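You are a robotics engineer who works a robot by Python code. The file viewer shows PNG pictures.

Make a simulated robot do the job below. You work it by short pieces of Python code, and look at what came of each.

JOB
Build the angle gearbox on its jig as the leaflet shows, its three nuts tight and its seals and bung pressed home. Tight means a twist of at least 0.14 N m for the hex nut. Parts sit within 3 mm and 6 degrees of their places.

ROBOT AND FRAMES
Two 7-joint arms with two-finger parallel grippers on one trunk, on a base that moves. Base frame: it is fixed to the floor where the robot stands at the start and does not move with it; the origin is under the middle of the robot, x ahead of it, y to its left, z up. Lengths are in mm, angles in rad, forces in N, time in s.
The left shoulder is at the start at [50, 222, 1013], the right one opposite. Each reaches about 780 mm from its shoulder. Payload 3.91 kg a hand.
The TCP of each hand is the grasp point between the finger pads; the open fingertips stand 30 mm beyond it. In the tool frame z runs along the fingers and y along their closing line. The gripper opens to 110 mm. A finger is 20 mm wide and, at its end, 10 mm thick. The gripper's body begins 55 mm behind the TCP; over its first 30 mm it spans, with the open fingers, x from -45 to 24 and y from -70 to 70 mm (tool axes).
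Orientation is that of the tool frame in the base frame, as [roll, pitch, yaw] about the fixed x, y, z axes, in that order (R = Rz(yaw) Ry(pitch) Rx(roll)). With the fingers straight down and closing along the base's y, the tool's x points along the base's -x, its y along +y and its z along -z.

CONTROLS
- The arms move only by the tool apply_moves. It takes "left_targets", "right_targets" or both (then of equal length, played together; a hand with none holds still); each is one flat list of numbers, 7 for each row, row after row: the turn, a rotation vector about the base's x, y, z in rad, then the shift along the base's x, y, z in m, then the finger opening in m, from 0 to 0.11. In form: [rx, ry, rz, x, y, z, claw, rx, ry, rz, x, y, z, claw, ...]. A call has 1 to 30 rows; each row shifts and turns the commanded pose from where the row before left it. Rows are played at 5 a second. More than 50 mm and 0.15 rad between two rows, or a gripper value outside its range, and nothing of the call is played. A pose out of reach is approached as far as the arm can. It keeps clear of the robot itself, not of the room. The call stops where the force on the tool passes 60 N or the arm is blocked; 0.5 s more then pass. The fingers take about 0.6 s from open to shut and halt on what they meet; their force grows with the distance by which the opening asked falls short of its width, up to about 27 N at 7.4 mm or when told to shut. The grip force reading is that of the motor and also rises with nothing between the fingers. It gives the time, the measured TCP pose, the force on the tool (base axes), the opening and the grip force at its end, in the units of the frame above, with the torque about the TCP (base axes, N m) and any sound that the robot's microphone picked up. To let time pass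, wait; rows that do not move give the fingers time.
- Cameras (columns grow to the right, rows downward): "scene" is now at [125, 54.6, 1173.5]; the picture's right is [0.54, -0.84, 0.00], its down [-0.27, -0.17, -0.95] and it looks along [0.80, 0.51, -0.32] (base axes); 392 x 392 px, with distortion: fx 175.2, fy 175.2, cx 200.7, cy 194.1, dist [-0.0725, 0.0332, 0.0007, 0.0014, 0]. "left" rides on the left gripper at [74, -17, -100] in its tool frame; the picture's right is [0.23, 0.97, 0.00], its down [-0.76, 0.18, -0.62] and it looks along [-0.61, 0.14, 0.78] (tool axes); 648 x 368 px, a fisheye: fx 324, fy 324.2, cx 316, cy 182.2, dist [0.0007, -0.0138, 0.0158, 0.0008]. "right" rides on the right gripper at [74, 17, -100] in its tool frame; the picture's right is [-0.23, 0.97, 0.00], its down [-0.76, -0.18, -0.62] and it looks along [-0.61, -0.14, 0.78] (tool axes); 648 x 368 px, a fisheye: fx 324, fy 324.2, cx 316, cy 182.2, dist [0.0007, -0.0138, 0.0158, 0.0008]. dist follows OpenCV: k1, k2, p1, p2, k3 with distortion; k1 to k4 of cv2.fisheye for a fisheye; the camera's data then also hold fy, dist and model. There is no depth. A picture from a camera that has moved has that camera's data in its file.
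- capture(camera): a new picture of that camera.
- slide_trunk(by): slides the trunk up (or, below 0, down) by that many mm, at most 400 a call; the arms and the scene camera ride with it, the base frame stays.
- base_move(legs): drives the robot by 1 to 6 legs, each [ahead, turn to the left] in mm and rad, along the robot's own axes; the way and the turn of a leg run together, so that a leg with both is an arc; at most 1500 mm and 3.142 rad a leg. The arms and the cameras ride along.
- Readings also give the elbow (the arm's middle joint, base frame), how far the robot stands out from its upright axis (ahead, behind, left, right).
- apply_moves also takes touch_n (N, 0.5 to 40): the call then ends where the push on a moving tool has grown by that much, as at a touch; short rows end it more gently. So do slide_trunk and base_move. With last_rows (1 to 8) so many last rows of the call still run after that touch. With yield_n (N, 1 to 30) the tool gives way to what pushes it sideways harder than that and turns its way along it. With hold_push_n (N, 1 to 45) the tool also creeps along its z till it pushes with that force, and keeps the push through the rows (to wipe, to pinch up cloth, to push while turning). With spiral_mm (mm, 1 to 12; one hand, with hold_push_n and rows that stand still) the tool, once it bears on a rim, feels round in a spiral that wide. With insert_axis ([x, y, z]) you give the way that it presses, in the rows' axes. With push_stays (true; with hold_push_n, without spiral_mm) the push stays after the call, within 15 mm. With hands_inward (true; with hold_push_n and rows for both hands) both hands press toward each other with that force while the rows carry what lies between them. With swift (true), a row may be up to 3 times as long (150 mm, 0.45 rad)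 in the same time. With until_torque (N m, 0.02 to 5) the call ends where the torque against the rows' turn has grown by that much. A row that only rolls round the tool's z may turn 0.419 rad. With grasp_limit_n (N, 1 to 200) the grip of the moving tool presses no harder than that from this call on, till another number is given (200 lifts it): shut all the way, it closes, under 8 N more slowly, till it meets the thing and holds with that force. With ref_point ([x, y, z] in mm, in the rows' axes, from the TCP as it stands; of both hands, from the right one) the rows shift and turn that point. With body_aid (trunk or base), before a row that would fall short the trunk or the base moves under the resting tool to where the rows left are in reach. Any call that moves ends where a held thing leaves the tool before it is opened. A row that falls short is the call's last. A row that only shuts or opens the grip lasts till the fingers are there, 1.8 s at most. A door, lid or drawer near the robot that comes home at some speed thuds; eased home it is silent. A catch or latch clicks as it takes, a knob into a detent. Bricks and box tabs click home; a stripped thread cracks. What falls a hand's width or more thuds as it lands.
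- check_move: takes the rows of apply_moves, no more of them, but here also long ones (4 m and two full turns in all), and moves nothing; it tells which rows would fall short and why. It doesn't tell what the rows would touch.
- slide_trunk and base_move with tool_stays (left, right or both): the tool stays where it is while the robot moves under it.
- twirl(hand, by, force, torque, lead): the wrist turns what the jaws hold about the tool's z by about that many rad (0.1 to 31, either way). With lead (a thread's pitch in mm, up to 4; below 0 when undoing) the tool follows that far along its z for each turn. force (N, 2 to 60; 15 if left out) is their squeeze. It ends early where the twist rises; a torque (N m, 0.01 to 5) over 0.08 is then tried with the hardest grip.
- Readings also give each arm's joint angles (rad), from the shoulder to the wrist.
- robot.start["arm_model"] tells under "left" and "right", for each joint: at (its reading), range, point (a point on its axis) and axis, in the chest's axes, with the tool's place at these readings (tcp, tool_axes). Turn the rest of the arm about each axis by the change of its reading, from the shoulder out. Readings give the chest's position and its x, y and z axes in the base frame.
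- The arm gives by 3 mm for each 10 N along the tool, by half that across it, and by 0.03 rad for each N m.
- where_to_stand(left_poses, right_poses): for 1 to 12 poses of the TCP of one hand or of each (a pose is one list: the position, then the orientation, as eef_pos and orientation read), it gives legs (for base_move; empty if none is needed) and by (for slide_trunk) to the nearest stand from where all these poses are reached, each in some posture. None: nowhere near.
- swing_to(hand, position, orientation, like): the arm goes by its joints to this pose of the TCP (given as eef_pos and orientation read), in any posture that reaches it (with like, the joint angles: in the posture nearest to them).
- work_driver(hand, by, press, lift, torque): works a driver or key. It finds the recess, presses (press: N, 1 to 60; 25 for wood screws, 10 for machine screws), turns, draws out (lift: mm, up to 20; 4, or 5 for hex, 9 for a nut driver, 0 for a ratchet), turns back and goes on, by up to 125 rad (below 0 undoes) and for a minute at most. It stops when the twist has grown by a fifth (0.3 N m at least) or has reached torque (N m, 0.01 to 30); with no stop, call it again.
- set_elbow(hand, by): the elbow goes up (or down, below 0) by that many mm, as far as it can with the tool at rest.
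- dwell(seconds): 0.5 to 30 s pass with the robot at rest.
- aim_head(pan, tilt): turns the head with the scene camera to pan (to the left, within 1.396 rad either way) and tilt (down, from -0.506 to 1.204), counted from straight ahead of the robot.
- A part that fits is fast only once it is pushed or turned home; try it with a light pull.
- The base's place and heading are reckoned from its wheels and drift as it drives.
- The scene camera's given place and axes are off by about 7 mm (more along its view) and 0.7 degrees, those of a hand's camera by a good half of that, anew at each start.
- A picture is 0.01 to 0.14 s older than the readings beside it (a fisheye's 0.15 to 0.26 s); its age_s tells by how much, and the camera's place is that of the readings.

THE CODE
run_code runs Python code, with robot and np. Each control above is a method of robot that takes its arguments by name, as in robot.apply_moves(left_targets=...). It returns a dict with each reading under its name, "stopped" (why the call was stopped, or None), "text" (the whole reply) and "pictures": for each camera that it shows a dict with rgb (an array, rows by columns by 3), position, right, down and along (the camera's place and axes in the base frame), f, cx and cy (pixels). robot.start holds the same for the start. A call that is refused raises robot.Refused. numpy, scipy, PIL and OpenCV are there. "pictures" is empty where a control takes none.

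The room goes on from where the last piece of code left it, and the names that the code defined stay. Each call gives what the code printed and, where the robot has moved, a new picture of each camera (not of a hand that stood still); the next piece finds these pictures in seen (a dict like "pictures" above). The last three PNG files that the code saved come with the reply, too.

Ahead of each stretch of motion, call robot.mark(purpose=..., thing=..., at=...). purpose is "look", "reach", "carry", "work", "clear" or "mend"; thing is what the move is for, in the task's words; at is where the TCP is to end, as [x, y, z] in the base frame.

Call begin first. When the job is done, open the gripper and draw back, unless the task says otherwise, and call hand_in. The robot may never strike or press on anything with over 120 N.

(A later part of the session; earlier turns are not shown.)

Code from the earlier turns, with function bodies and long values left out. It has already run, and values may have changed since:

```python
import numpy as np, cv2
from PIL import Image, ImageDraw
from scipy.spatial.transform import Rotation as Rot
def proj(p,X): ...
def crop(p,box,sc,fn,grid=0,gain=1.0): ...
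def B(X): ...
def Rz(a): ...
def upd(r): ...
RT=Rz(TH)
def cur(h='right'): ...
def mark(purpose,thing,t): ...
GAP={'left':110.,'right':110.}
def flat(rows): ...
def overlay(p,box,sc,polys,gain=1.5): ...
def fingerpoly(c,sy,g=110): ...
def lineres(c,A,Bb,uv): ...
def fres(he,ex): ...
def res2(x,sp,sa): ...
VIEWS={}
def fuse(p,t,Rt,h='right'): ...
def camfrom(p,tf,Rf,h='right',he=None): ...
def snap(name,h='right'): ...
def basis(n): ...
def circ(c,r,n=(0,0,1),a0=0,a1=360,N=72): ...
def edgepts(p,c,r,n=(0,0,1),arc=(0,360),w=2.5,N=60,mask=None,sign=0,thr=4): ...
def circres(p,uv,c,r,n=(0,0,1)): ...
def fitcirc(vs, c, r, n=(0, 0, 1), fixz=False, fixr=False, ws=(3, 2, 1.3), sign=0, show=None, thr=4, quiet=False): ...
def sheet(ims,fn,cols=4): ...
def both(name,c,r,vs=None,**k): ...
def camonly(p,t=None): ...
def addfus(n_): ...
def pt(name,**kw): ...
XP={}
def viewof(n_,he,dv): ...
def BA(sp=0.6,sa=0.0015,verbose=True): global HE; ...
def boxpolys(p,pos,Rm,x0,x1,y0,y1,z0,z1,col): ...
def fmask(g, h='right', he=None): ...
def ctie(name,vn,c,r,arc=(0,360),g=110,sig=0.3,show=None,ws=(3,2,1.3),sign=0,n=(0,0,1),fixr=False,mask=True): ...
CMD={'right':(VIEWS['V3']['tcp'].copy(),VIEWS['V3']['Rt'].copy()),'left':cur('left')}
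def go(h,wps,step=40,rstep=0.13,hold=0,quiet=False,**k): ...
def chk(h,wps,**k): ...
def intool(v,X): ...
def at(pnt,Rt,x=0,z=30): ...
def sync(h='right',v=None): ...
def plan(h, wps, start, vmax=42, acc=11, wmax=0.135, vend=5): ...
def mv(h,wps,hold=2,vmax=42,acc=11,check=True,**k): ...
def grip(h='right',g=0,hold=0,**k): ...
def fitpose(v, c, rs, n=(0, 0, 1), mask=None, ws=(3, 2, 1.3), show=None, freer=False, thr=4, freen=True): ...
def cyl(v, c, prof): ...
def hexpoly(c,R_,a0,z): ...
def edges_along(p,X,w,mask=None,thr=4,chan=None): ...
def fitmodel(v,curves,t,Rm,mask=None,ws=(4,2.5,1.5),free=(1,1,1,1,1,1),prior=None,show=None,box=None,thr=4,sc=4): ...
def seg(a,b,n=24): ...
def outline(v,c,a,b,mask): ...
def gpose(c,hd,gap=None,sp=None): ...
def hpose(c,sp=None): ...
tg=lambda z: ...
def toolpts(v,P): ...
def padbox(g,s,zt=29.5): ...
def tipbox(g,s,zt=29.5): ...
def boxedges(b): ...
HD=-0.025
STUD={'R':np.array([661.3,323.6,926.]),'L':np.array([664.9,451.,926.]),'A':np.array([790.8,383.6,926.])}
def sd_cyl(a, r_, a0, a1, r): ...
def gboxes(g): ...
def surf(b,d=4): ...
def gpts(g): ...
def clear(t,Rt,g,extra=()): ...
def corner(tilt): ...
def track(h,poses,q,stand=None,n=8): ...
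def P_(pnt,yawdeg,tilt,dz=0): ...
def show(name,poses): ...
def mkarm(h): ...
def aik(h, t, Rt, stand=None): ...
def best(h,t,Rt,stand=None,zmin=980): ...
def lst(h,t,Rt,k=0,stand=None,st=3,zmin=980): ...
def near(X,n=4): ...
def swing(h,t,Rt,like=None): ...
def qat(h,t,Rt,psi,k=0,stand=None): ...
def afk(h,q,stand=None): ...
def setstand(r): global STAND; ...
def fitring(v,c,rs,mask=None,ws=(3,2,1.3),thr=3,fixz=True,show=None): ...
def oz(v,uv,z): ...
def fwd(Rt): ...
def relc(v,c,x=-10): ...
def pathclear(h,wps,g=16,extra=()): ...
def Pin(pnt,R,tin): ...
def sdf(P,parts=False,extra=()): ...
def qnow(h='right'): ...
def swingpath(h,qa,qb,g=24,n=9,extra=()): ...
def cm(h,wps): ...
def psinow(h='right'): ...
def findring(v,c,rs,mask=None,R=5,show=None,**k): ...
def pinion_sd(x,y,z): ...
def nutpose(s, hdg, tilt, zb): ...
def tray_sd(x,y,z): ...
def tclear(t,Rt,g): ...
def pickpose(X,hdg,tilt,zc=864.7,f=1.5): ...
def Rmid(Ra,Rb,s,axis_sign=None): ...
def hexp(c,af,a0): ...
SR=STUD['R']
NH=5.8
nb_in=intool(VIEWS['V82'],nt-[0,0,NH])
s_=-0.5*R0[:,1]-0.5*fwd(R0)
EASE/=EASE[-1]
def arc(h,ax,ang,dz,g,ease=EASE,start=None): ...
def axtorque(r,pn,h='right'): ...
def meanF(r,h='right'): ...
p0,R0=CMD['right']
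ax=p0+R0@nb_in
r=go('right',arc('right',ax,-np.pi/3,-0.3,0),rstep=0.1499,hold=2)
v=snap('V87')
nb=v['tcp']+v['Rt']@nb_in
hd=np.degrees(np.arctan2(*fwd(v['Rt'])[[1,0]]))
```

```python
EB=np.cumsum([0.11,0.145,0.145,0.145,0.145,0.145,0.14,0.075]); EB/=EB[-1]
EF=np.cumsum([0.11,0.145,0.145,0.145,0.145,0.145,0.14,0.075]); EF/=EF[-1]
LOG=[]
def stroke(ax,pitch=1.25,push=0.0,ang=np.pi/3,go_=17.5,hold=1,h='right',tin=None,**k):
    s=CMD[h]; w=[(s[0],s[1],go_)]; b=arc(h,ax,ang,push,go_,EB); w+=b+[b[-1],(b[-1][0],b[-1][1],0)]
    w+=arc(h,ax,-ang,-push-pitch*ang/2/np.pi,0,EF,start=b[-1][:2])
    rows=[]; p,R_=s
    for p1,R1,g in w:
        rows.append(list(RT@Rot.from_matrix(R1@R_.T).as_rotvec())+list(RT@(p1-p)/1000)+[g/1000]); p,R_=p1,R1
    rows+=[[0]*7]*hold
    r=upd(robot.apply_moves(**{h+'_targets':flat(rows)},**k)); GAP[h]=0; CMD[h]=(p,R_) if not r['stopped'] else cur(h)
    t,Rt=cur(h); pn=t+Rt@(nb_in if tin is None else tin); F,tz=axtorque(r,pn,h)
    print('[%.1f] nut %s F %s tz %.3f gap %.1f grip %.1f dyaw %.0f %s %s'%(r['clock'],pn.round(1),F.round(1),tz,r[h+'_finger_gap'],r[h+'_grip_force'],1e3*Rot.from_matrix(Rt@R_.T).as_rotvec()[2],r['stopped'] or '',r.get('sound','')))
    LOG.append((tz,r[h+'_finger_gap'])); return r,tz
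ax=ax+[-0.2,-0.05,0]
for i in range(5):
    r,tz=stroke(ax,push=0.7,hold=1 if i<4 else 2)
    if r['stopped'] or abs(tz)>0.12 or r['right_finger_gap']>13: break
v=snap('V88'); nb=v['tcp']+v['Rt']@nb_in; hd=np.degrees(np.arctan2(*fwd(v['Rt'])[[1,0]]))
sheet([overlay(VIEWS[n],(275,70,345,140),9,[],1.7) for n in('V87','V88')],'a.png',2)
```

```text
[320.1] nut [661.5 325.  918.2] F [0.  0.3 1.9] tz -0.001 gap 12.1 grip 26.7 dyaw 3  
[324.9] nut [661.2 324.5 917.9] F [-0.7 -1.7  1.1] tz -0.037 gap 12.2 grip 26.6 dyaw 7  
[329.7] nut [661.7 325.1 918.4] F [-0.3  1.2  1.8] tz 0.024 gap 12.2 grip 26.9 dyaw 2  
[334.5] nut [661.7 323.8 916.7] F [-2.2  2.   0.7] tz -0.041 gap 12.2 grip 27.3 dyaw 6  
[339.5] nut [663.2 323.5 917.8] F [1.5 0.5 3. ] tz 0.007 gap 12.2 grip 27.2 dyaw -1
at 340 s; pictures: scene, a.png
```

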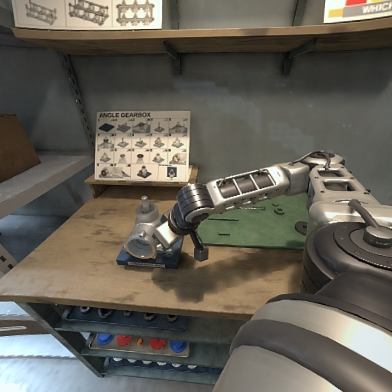

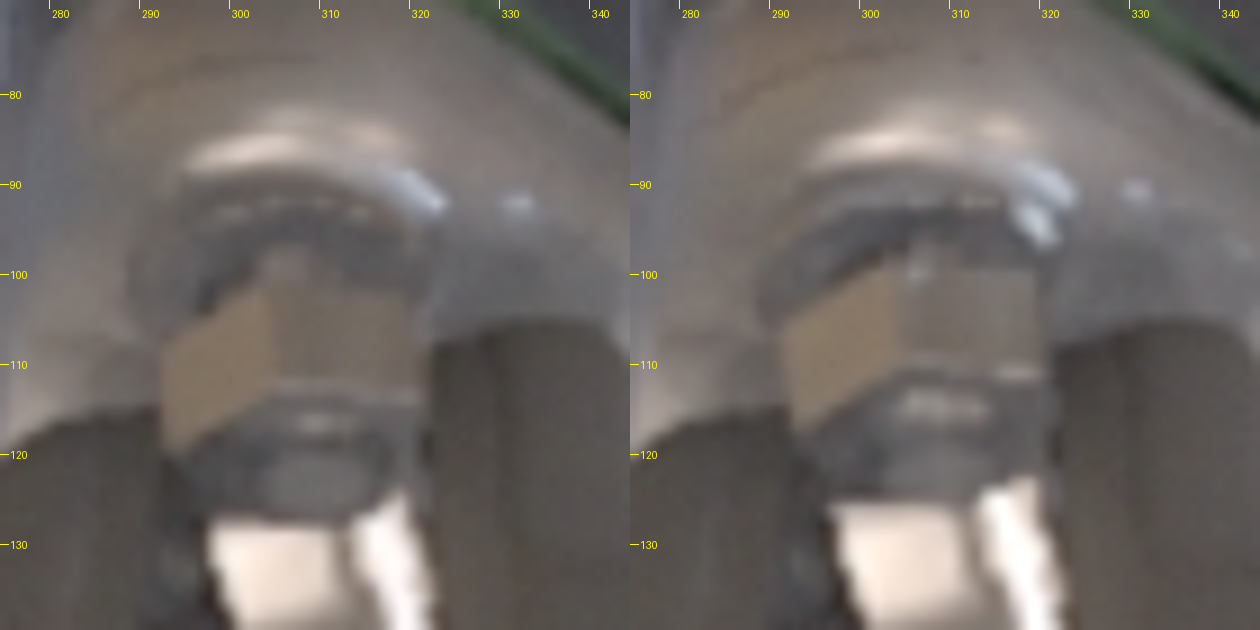

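```python
print(cur('right')[0]-CMD['right'][0], v['tcp']-CMD['right'][0], VIEWS['V87']['tcp'], v['tcp'], meanF(r))
def stroke(ax,pitch=1.25,push=0.0,ang=np.pi/3,go_=17.5,hold=1,h='right',tin=None,fix=(0,0,0),fang=None,**k):
    # fix: shift of the hand (T axes at the stroke's end) made on the way back; the axis stays
    s=CMD[h]; fix=np.array(fix,float); fang=fang or ang; w=[(s[0],s[1],go_)]
    b=[(ax+Rz(ang*e)@(s[0]+fix*e-ax)+[0,0,push*e],Rz(ang*e)@s[1],go_) for e in EB]; w+=b+[b[-1],(b[-1][0],b[-1][1],0)]
    w+=arc(h,ax,-fang,-push-pitch*fang/2/np.pi,0,EF,start=b[-1][:2])
    rows=[]; p,R_=s
    for p1,R1,g in w:
        rows.append(list(RT@Rot.from_matrix(R1@R_.T).as_rotvec())+list(RT@(p1-p)/1000)+[g/1000]); p,R_=p1,R1
    rows+=[[0]*7]*hold
    r=upd(robot.apply_moves(**{h+'_targets':flat(rows)},**k)); GAP[h]=0; CMD[h]=(p,R_) if not r['stopped'] else cur(h)
    t,Rt=cur(h); pn=t+Rt@(nb_in if tin is None else tin); F,tz=axtorque(r,pn,h)
    print('[%.1f] m-c %s F %s tz %.3f gap %.1f grip %.1f dyaw %.0f %s %s'%(r['clock'],(t-p).round(1),F.round(1),tz,r[h+'_finger_gap'],r[h+'_grip_force'],1e3*Rot.from_matrix(Rt@R_.T).as_rotvec()[2],r['stopped'] or '',r.get('sound','')))
    LOG.append((tz,r[h+'_finger_gap'])); return r,tz
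f_=fwd(CMD['right'][1])
for i in range(7):
    r,tz=stroke(ax,push=0.3,hold=1 if i<6 else 2,fix=(-0.5*f_+[0,0,-0.5]) if i==0 else (0,0,0))
    if r['stopped'] or abs(tz)>0.12 or r['right_finger_gap']>13: break
v=snap('V89')
sheet([overlay(VIEWS[n],(275,70,345,140),9,[],1.7) for n in('V88','V89')],'a.png',2)
```

```text
[1.324 0.686 1.542] [1.096 1.372 1.676] [657.431 317.117 948.999] [658.725 318.401 949.134] [0.136 0.129 2.45 ]
[344.3] m-c [1.7 0.8 1.2] F [1.1 1.2 2.4] tz 0.031 gap 12.1 grip 26.8 dyaw 8  
[349.5] m-c [1.6 0.  1.9] F [ 0.9  3.9 -0.3] tz -0.001 gap 12.2 grip 26.3 dyaw 6  
[354.6] m-c [0.7 0.2 0.8] F [ 0.3 -0.   2.8] tz 0.002 gap 12.2 grip 27.1 dyaw -3  
[359.5] m-c [ 1.   0.4 -0.4] F [0.2 0.  2.2] tz -0.009 gap 12.3 grip 26.9 dyaw 5  
[364.6] m-c [ 0.9  0.1 -0.2] F [-2.4 -2.4  2.8] tz -0.004 gap 12.3 grip 26.7 dyaw 6  
[369.5] m-c [ 1.8  0.7 -2.2] F [ 0.4 -0.8 -0.9] tz 0.016 gap 12.3 grip 27.3 dyaw 1  
[374.2] m-c [ 0.9 -0.  -1.5] F [-0.1  2.3  2.4] tz 0.030 gap 13.6 grip 27.2 dyaw 1
at 374 s; pictures: scene, right, a.png
```

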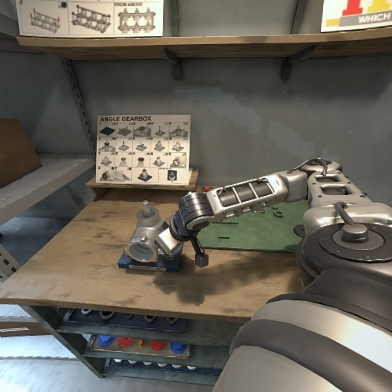

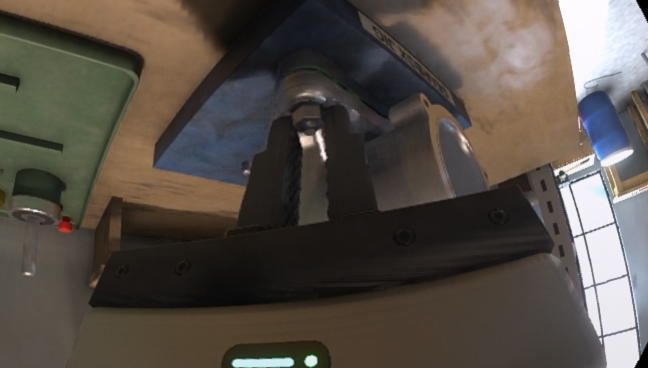

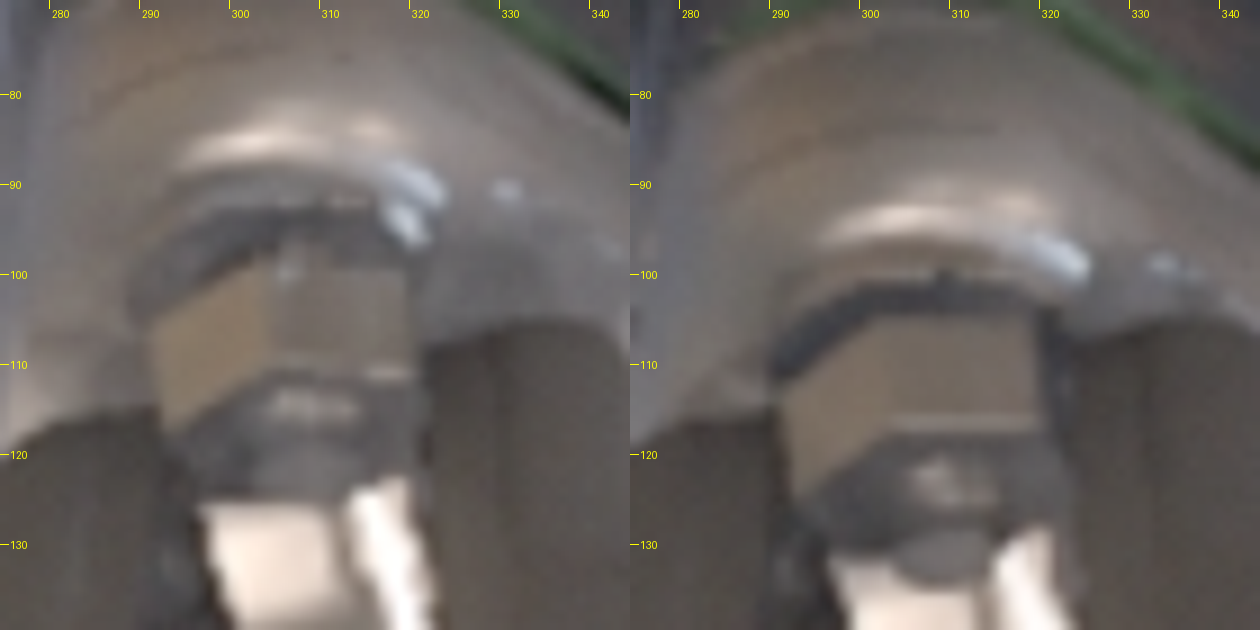

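```python
print(r['chest position'], qnow().round(2), VIEWS['V89']['tcp'])
ZREF=VIEWS['V87']['tcp'][2]+0.6; nst=12
def run_strokes(n,ax,first_fix=None,first_ang=None,tlim=0.11,h='right',**k):
    global nst,r
    for i in range(n):
        zt=ZREF-nst*1.25/6; ez=zt-cur(h)[0][2]
        fx=np.array([0,0,np.clip(0.55*ez,-1.2,1.2)]) if (i or first_fix is None) else first_fix
        a=first_ang if (i==0 and first_ang) else np.pi/3
        r,tz=stroke(ax,push=0.0,hold=2 if i==n-1 else 1,fix=fx,ang=a,h=h,**k); nst+=1
        if r['stopped'] or tz>tlim or r[h+'_finger_gap']>13.9: break
EB=np.cumsum([0.1,0.145,0.145,0.145,0.145,0.145,0.135,0.087]); EB/=EB[-1]; EF=EB.copy()
run_strokes(5,ax,first_fix=np.array([0,0,2.2]),first_ang=np.radians(61.5))
v=snap('V90'); print(r['chest position'])
sheet([overlay(VIEWS[n],(275,70,345,140),9,[],1.7) for n in('V89','V90')],'a.png',2)
```

```text
[130.2, 233.9, 1176.5] [ 1.12  1.35 -1.38  2.37  0.85 -1.19  1.1 ] [658.297 317.3   944.539]
[378.9] m-c [ 1.6  0.8 -2. ] F [-1.6  2.3 -0.3] tz 0.022 gap 12.2 grip 27.2 dyaw 4  
[384.0] m-c [ 0.8 -0.2 -1.2] F [-1.   0.5 -0.1] tz -0.008 gap 12.2 grip 26.8 dyaw 1  
[388.8] m-c [ 0.2 -0.6 -1.7] F [-2.5 -2.1  1.5] tz -0.026 gap 12.1 grip 27.2 dyaw -0  
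[394.0] m-c [ 0.1 -0.9 -2. ] F [0.3 0.8 0.1] tz 0.028 gap 12.2 grip 27.4 dyaw 1  
[399.2] m-c [ 1.9 -0.  -1.8] F [-1.5  0.5  0.4] tz -0.021 gap 12.2 grip 27.0 dyaw 2  
[130.3, 233.9, 1174.8]
at 399 s; pictures: scene, a.png
```

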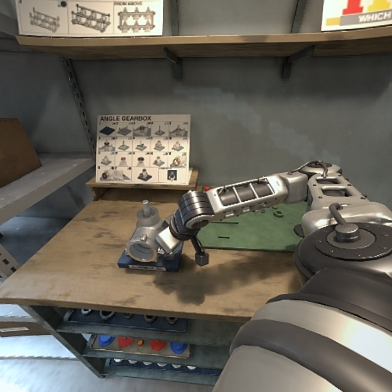

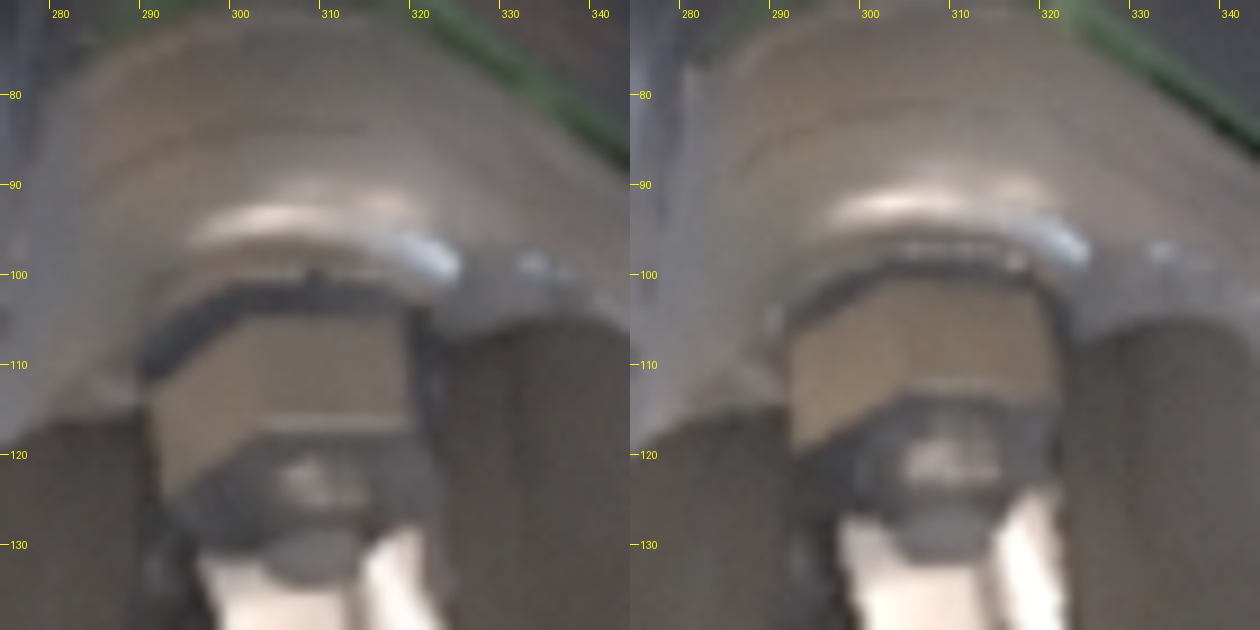

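```python
def play(h,w,hold=0,**k):
    rows=[]; p,R_=CMD[h]
    for p1,R1,g in w:
        rows.append(list(RT@Rot.from_matrix(R1@R_.T).as_rotvec())+list(RT@(p1-p)/1000)+[g/1000]); p,R_=p1,R1
    rows+=[[0]*6+[g/1000]]*hold
    r=upd(robot.apply_moves(**{h+'_targets':flat(rows)},**k)); GAP[h]=g
    if r['stopped']:
        t,Rt=cur(h); CMD[h]=(t-MC[h],Rt)
    else: CMD[h]=(p,R_); MC[h]=0.5*MC[h]+0.5*(cur(h)[0]-p)
    return r
MC={'right':cur('right')[0]-CMD['right'][0]}
def hdg(Rt): return np.degrees(np.arctan2(*fwd(Rt)[[1,0]]))
def tstroke(ax,ang=np.pi/3,fang=np.pi/3,tq=0.2,h='right',go_=17.5,tin=None,ease=None,dz=None):
    global r,nst
    zt=ZREF-nst*1.25/6; fix=np.array([0,0,np.clip(0.55*(zt-cur(h)[0][2]),-1.2,1.2) if dz is None else dz]); s=CMD[h]
    eb=EB if ang<1.08 else np.linspace(0,1,int(ang/0.14)+2)[1:]
    b=[(ax+Rz(ang*e)@(s[0]+fix*e-ax),Rz(ang*e)@s[1],go_) for e in eb]
    r=play(h,[(s[0],s[1],go_)]+b+[b[-1],(b[-1][0],b[-1][1],0)]); g0=r[h+'_finger_gap']; h0=hdg(cur(h)[1])
    r=play(h,arc(h,ax,-fang,-1.25*fang/2/np.pi,0,EF if ease is None else ease),hold=1,until_torque=tq); nst+=1
    t,Rt=cur(h); pn=t+Rt@(nb_in if tin is None else tin); F,tz=axtorque(r,pn,h)
    print('[%.1f] hdg %.1f->%.1f z %.1f F %s tz %.3f raw %.2f gap %.1f->%.1f %s %s'%(r['clock'],h0,hdg(Rt),t[2],F.round(1),tz,r[h+'_wrist_torque'][2],g0,r[h+'_finger_gap'],r['stopped'] or '',r.get('sound','')))
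    return r,tz
ZREF+=0.5
for i in range(7):
    r,tz=tstroke(ax)
    if r['stopped'] or tz>0.1 or r['right_finger_gap']>13.2: break
v=snap('V91')
sheet([overlay(VIEWS[n],(275,70,345,140),9,[],1.7) for n in('V90','V91')],'a.png',2)
```

```text
[404.2] hdg 115.0->54.9 z 946.7 F [-2.4 -0.7  2. ] tz -0.011 raw 0.00 gap 12.2->12.2  
[409.6] hdg 115.4->54.2 z 946.2 F [-1.8 -0.9  0.5] tz -0.006 raw 0.00 gap 12.1->12.2  
[415.1] hdg 115.1->54.7 z 946.7 F [-3.8 -1.   0.8] tz -0.008 raw 0.01 gap 12.2->12.2  
[420.2] hdg 115.2->54.8 z 944.9 F [-0.5  2.2 -0.2] tz -0.022 raw -0.01 gap 12.1->12.2  
[425.3] hdg 115.2->55.0 z 945.7 F [-0.4  1.1  0.6] tz 0.083 raw 0.09 gap 12.1->12.1  
[430.3] hdg 115.0->55.0 z 947.4 F [-2.5  2.6 -0.3] tz 0.055 raw 0.08 gap 12.2->12.3  
[435.3] hdg 115.5->55.3 z 945.2 F [-4.3  2.1  0.5] tz 0.157 raw 0.19 gap 12.6->13.5
at 435 s; pictures: scene, a.png
```

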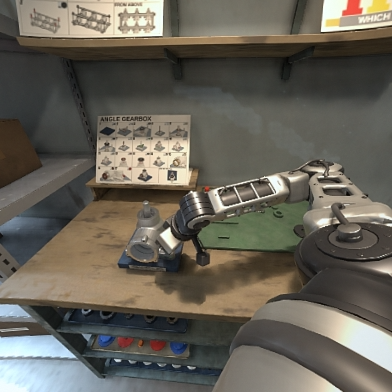

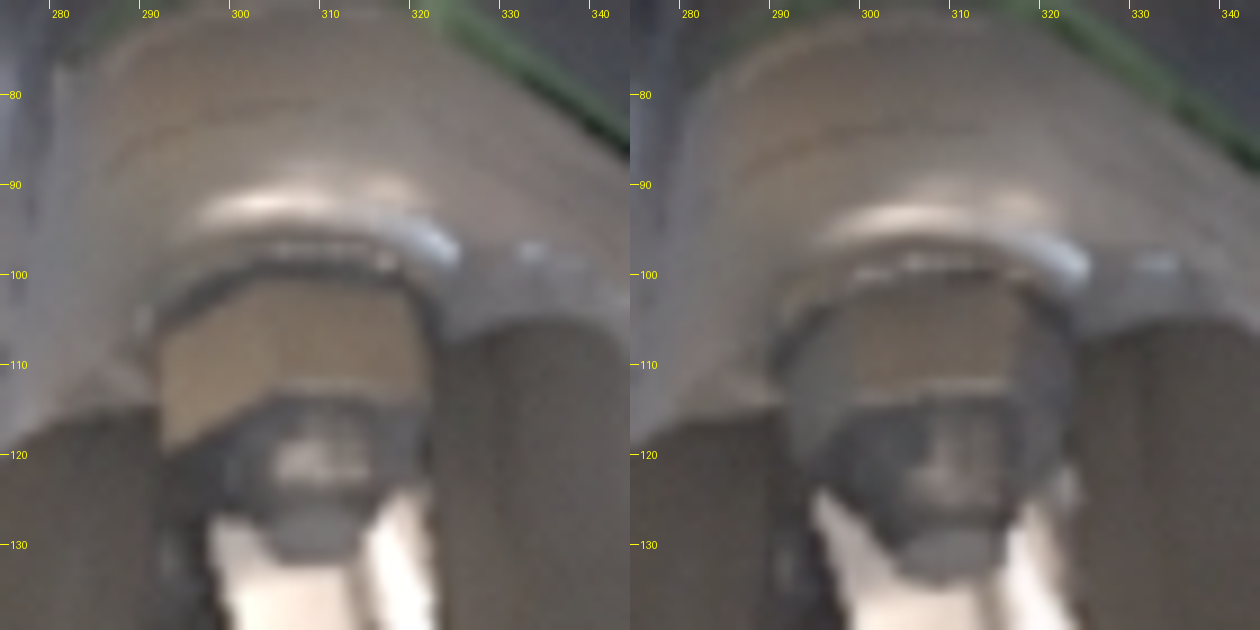

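```python
c1=robot.capture(camera='right'); print([k for k in c1.keys()]); c2=robot.capture(camera='right'); print(c1.get('right_wrist_torque'),c2.get('right_wrist_torque'),c2.get('clock'))
```

```text
['stopped', 'text', 'taken', 'pictures']
None None None
at 435 s; pictures: none, as the robot has not moved
```

```python
def avgtz(n=5,h='right',tin=None):
    global r
    o=[];Fs=[]
    for i in range(n):
        r=play(h,[(CMD[h][0],CMD[h][1],GAP[h])]); t,Rt=cur(h); F,tz=axtorque(r,t+Rt@(nb_in if tin is None else tin),h); o.append(tz); Fs.append(F)
    print('  tz',np.round(o,2),'mean %.3f'%np.mean(o),'F',np.mean(Fs,0).round(1),'gap',r[h+'_finger_gap'],'t',r['clock']); return np.mean(o)
avgtz(4); print(r['text'][r['text'].find('right_wrist_force'):][:200])
v=VIEWS['V91']; nb=v['tcp']+v['Rt']@nb_in
def fithex(v,c,a0,pts):
    pass
sheet([overlay(v,(280,85,340,145),10,[(proj(v,B(hexp(oz(v,(308.3,121),nb[2]+NH),13,55+a))),'yellow')],1.9) for a in(15,22,29)],'a.png',3)
```

```text
tz [0.12 0.05 0.07 0.08] mean 0.080 F [-2.5  2.1 -0.1] gap 13.5 t 436.4
right_wrist_force: [-3.1, 1.4, 0.1]
right_mean force: [-3.58, 0.96, -0.14]
right_wrist_torque: [0.0, 0.05, 0.1]
right_finger_gap: 13.5
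right_grip_force: 27.3
right_joint angles: [1.061, 1.353, -1.312,
at 436 s; pictures: scene, a.png
```

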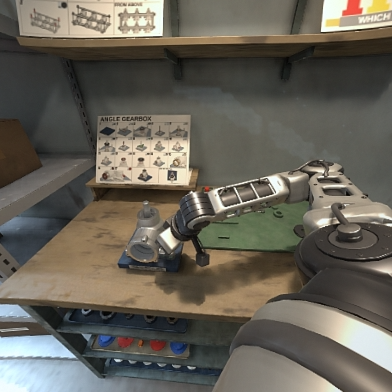

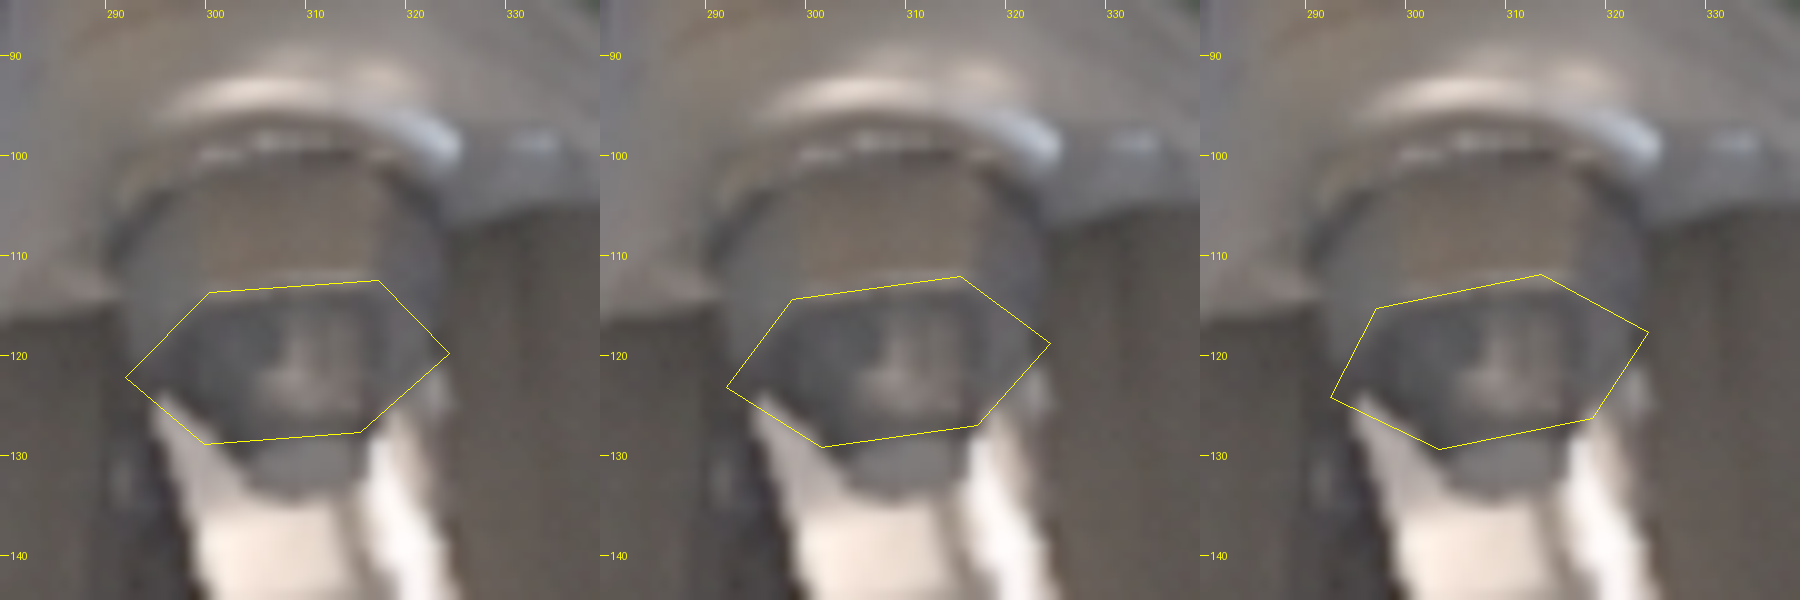

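```python
r,tz=tstroke(ax,ang=np.radians(20),fang=np.radians(27),tq=0.25,ease=np.array([0.25,0.53,0.8,1.0]),dz=0)
v=snap('V92'); nb=v['tcp']+v['Rt']@nb_in; h_=hdg(v['Rt'])
def hexsheet(v,angs,uv=(308.3,121),fn='a.png',box=(280,85,340,145)):
    nb=v['tcp']+v['Rt']@nb_in; h_=hdg(v['Rt'])
    sheet([overlay(v,box,10,[(proj(v,B(hexp(oz(v,uv,nb[2]+NH),13,h_+a))),'yellow')],1.9) for a in angs],fn,3)
hexsheet(v,(0,10,20))
```

```text
[440.5] hdg 74.8->59.7 z 945.7 F [ 0.3  1.4 -0.1] tz 0.077 raw 0.08 gap 12.5->12.4 stopped in row 3 (right hand): the torque grew by the amount asked; the commanded pose is now the measured one
at 440 s; pictures: scene, right, a.png
```

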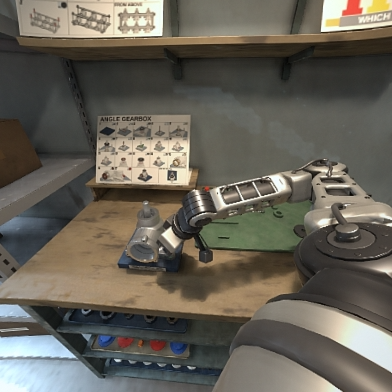

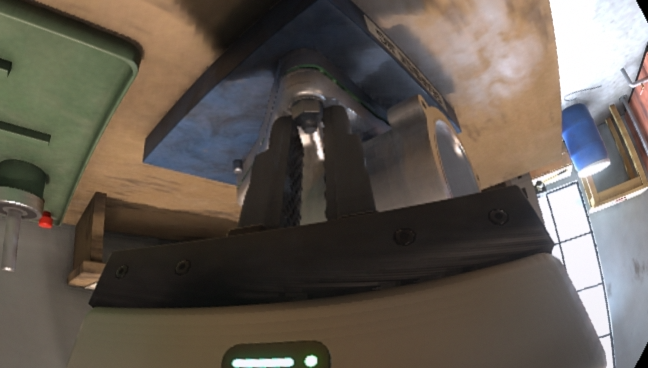

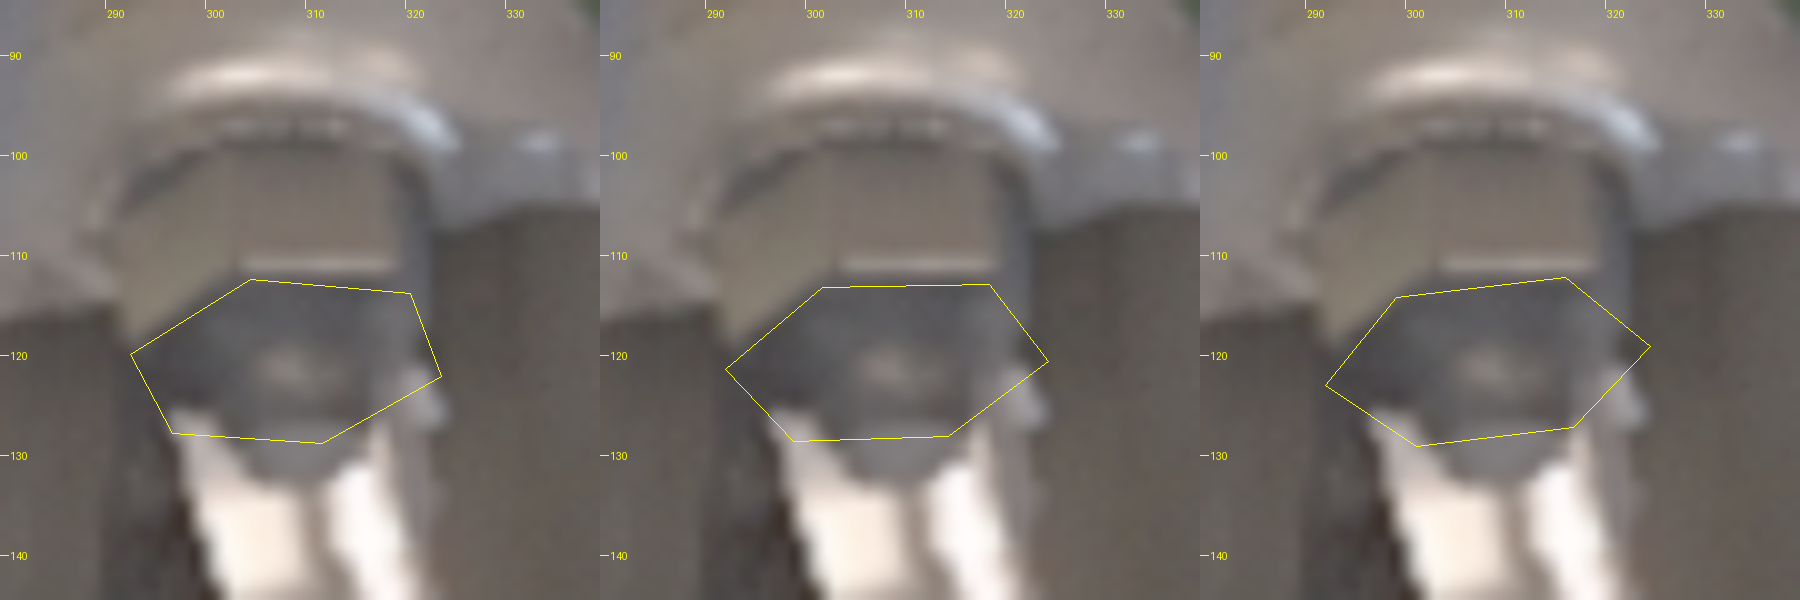

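```python
b0=avgtz(2)
axm=ax.copy()
r=play('right',arc('right',axm,-np.radians(13),0,0,np.array([0.5,1.0])),hold=1,until_torque=0.16)
t,Rt=cur('right'); print(hdg(Rt),axtorque(r,t+Rt@nb_in),r['right_finger_gap'],r['stopped'])
v=snap('V93'); hexsheet(v,(5,12,19),uv=(308.3,119.5))
```

```text
tz [0.1  0.12] mean 0.112 F [0.2 1.3 0.3] gap 12.4 t 441.0
47.131049824201504 (array([0.729, 3.795, 1.5  ]), np.float64(0.11557290424121627)) 13.1 None
at 442 s; pictures: scene, right, a.png
```

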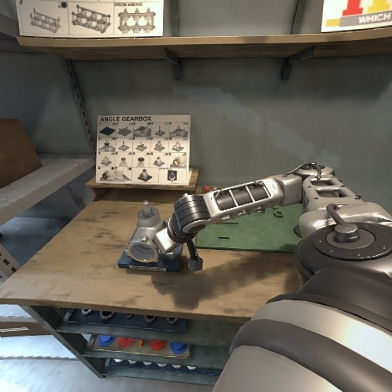

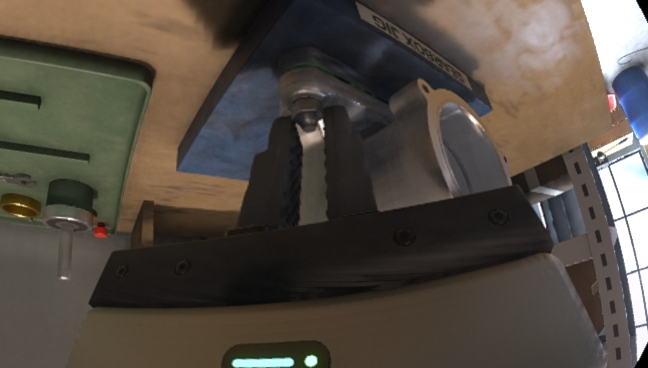

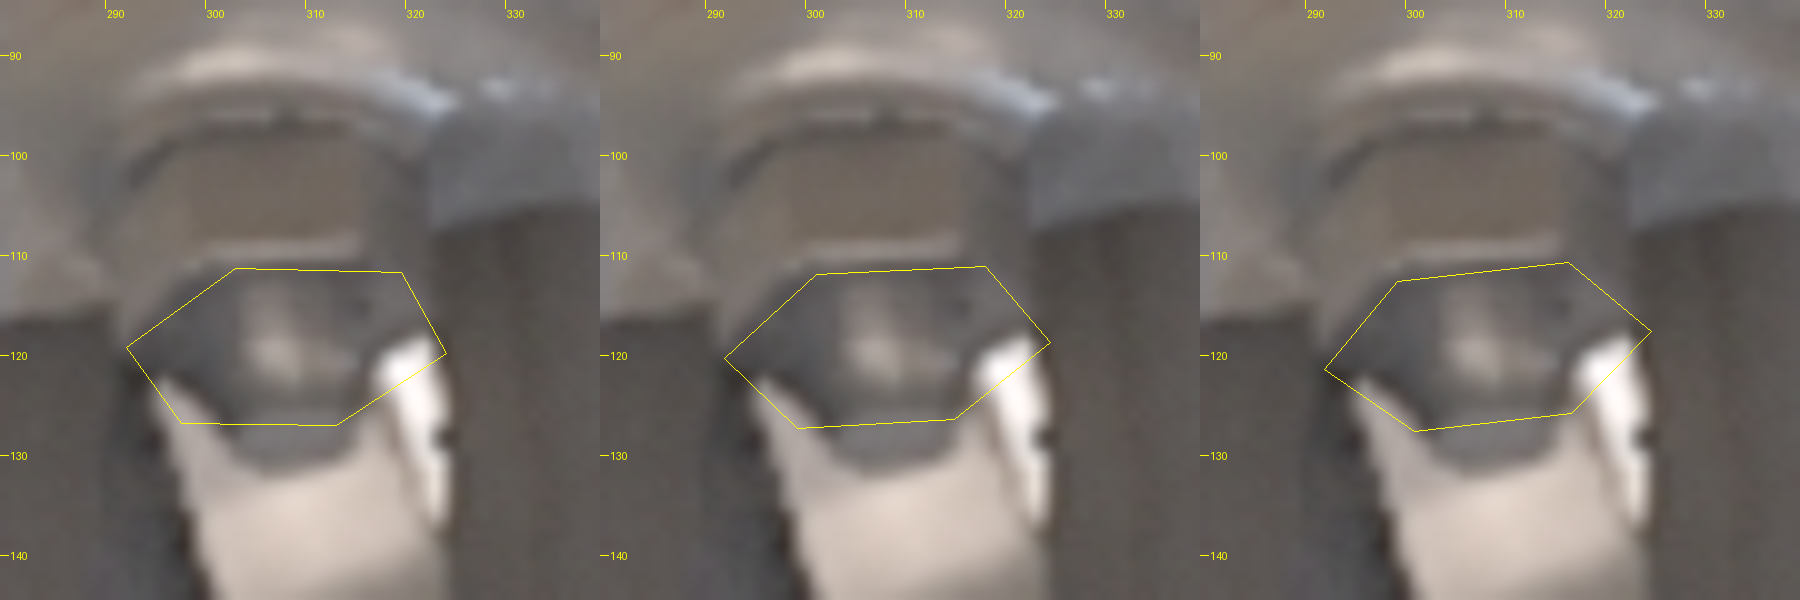

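```python
def regrip(ax,ang,dz=0,h='right',go_=17.5):
    s=CMD[h]; eb=np.linspace(0,1,int(abs(ang)/0.14)+2)[1:]
    b=[(ax+Rz(ang*e)@(s[0]-ax)+[0,0,dz*e],Rz(ang*e)@s[1],go_) for e in eb]
    return play(h,[(s[0],s[1],go_)]+b+[b[-1],(b[-1][0],b[-1][1],0)])
def twist(ax,ang,tq,h='right',step=0.1):
    n=int(np.ceil(ang/step)); r=play(h,arc(h,ax,-ang,0,0,np.linspace(0,1,n+1)[1:]),hold=1,until_torque=tq)
    t,Rt=cur(h); F,tz=axtorque(r,t+Rt@nb_in,h); print('[%.1f] hdg %.1f z %.1f F %s tz %.3f gap %.1f %s %s'%(r['clock'],hdg(Rt),t[2],F.round(1),tz,r[h+'_finger_gap'],r['stopped'],r.get('sound',''))); return r
r=regrip(ax,np.radians(17.5),dz=-1.0); print(hdg(cur('right')[1]),cur('right')[0])
b0=avgtz(3); v=snap('V94')
r=twist(ax,np.radians(18),0.2)
v=snap('V95')
sheet([overlay(VIEWS[n],(280,85,340,145),10,[(proj(VIEWS[n],B(hexp(oz(VIEWS[n],(308.3,120.3),920),13,a))),'yellow')],1.9) for n,a in(('V94',65),('V95',65))],'a.png',2)
```

```text
64.02654951378108 [660.706 314.777 944.8  ]
  tz [0.08 0.09 0.08] mean 0.083 F [0.2 0.7 0.4] gap 12.3 t 445.7
[447.9] hdg 46.4 z 944.1 F [-1.5  2.4  0.3] tz 0.101 gap 12.1 None
at 448 s; pictures: scene, a.png
```

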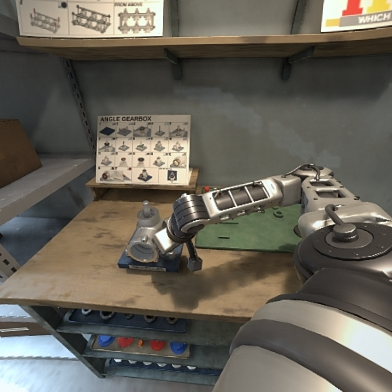

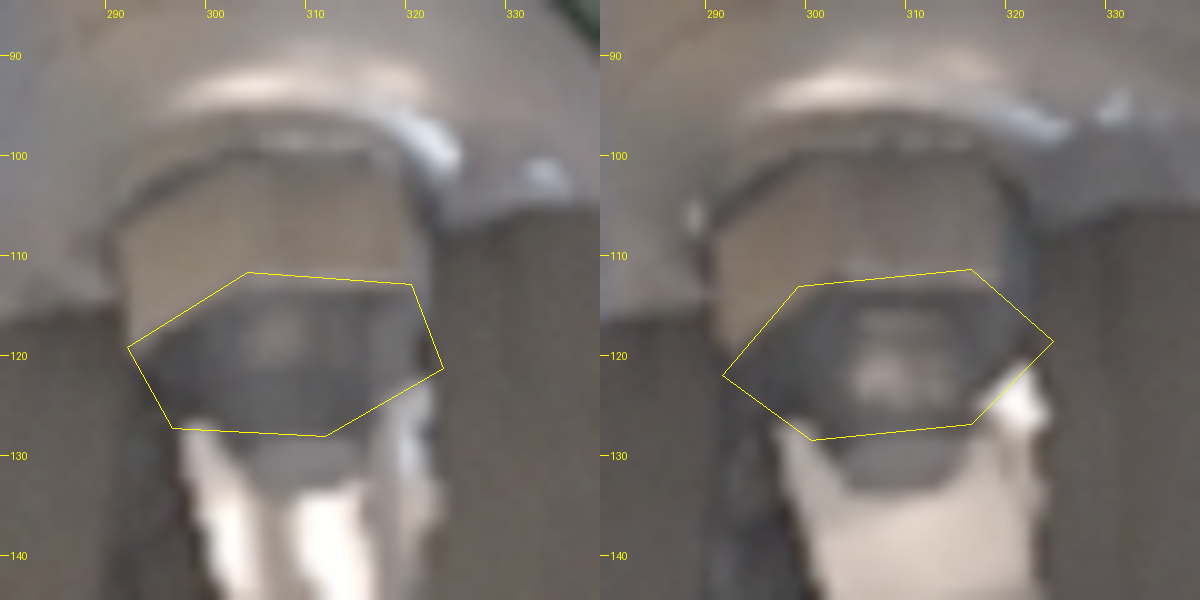

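```python
def zfix(zt,h='right'): return float(np.clip(0.7*(zt-cur(h)[0][2]),-1,1))
r=regrip(ax,np.radians(64.5),dz=zfix(944.3)); print(hdg(cur('right')[1]),cur('right')[0],r['right_finger_gap'])
b0=avgtz(2); v=snap('V96')
r=twist(ax,np.radians(60),0.24,step=0.12)
v=snap('V97')
sheet([overlay(VIEWS[n],(280,85,340,145),10,[(proj(VIEWS[n],B(hexp(oz(VIEWS[n],(308.3,121),920),13,hdg(VIEWS[n]['Rt'])))),'yellow')],1.9) for n in('V96','V97')],'a.png',2)
```

```text
109.87145139328842 [666.054 314.73  945.8  ] 12.1
  tz [0.01 0.07] mean 0.041 F [ 4.7  2.  -0.2] gap 12.1 t 455.0
[457.8] hdg 68.7 z 949.3 F [1.7 1.3 1.5] tz 0.009 gap 0.0 stopped in row 8 (right hand): the held thing left the tool; the commanded pose is now the measured one
at 458 s; pictures: scene, right, a.png
```

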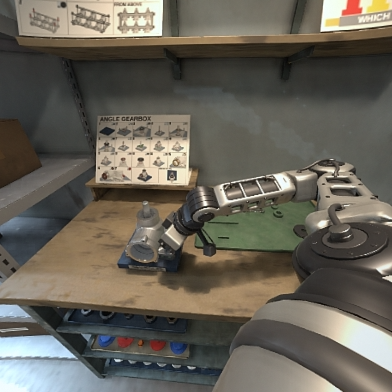

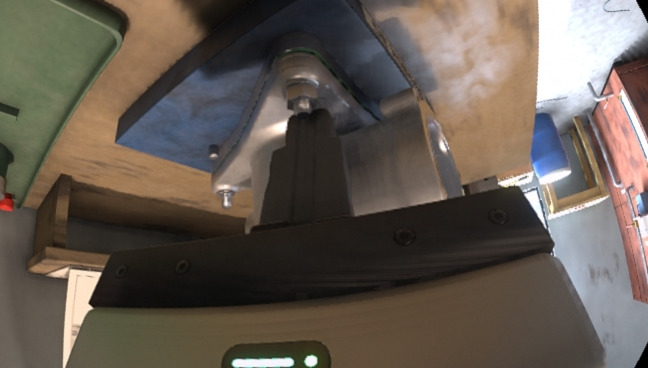

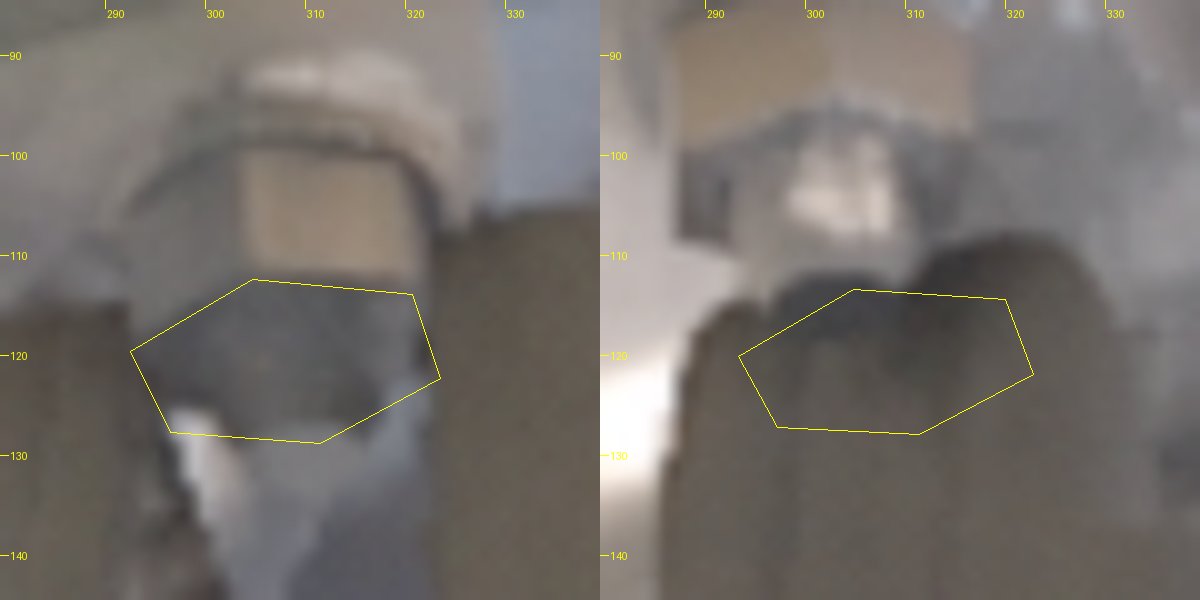

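```python
t,Rt=cur('right'); print(t,Rt[:,2].round(3),Rt[:,1].round(3),qnow(),r['chest position'],r['right_elbow'])
for n in('V87','V90','V94','V95','V96','V97'):
    v=VIEWS[n]; print(n,'corner',(v['tcp']+v['Rt']@[10,0,29.5]).round(1),'nut axis',(v['tcp']+v['Rt']@nb_in).round(1),round(hdg(v['Rt']),1),round(np.arccos(-v['Rt'][2,2]),3))
print(ax, MC, CMD['right'][0])
v=VIEWS['V97']; overlay(v,(260,50,350,140),10,cyl(v,STUD['R'],[(3.6,920,926),(8,912.5,914.1)]),1.8).save('a.png')
```

```text
[662.923 320.46  949.3  ] [ 0.197  0.503 -0.841] [-0.932  0.362 -0.001] [ 0.953  1.414 -1.192  2.328  0.962 -1.021  0.752] [130.8, 233.3, 1176.2] [651.9, 194.3, 1143.9]
V87 corner [661.2 322.4 918.5] nut axis [661.6 323.  917.8] 54.5 0.537
V90 corner [662.5 321.9 915.6] nut axis [662.8 322.4 914.8] 54.1 0.531
V94 corner [663.1 321.1 914.2] nut axis [663.4 321.8 913.4] 64.0 0.536
V95 corner [663.1 321.1 913.8] nut axis [663.5 321.6 913. ] 46.4 0.53
V96 corner [663.8 321.3 914.9] nut axis [663.5 321.9 914.1] 109.9 0.533
V97 corner [666.5 327.9 918.9] nut axis [666.7 328.5 918.1] 68.7 0.571
[661.447 322.656 918.505] {'right': array([ 3.069, -3.917,  1.043])} [659.854 324.377 948.257]
at 458 s; pictures: a.png
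```

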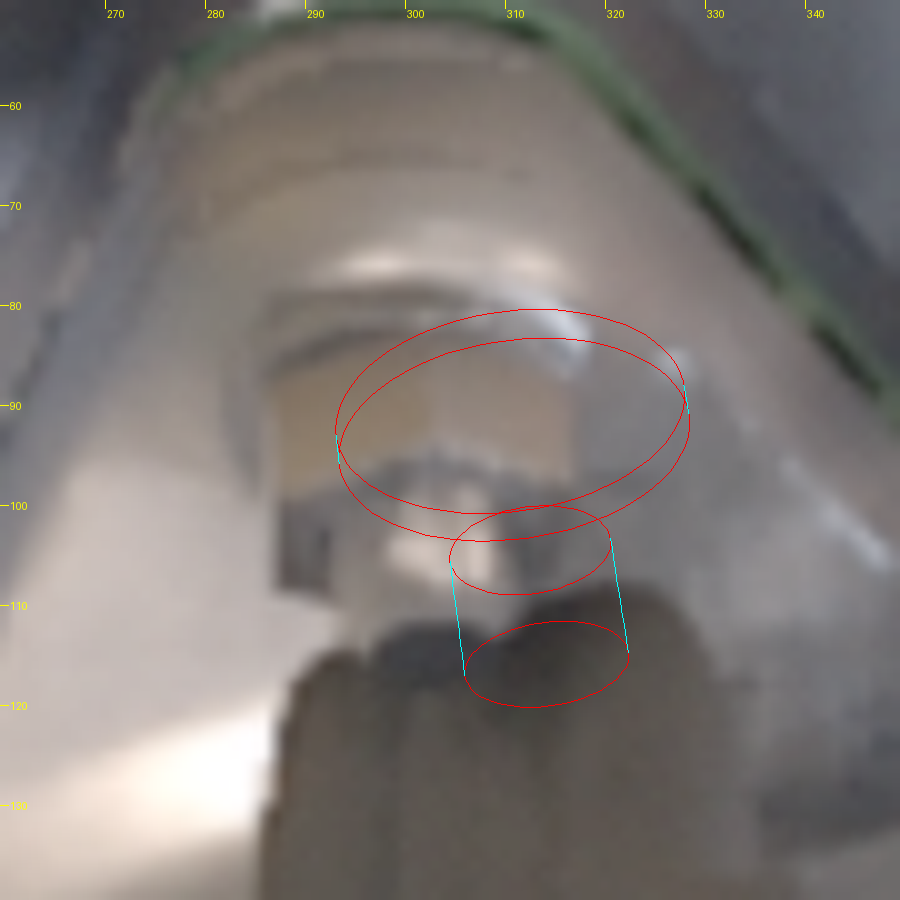

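```python
def marks(v,fn=None,sc=2,gain=1.6):
    im=crop(v,(0,0,648,300),sc,None,0,gain); d=ImageDraw.Draw(im)
    pts=dict(jBR=XP['jigBR'],jFL=XP['jigFL'],jFR=np.array([626,298,884.5]),pinR=XP['pinR'],sA=STUD['A'],sR=STUD['R'],sL=STUD['L'],pin=XP['pintop'],bung=XP['bungtop'])
    for k,X in pts.items():
        if np.dot(B(X)-v['position'],v['along'])<=0: continue
        x,y=(proj(v,B([X]))[0]+.5)*sc; d.line([x-6,y,x+6,y],fill='red'); d.line([x,y-6,x,y+6],fill='red'); d.text((x+5,y+3),k,fill='yellow')
    m=np.array([703.5,386.2,952.8])+Rz(HD)@[-83.5,0,0]; uv=(proj(v,B(circ(m,33,Rz(HD)@[1,0,0])))+.5)*sc; d.line([tuple(x) for x in uv],fill='cyan')
    return im
sheet([marks(VIEWS[n]) for n in('V87','V95','V97')],'a.png',1)
sheet([marks(VIEWS[n]) for n in('V84','V96')],'b.png',1)
```

```text
at 458 s; pictures: a.png, b.png
```

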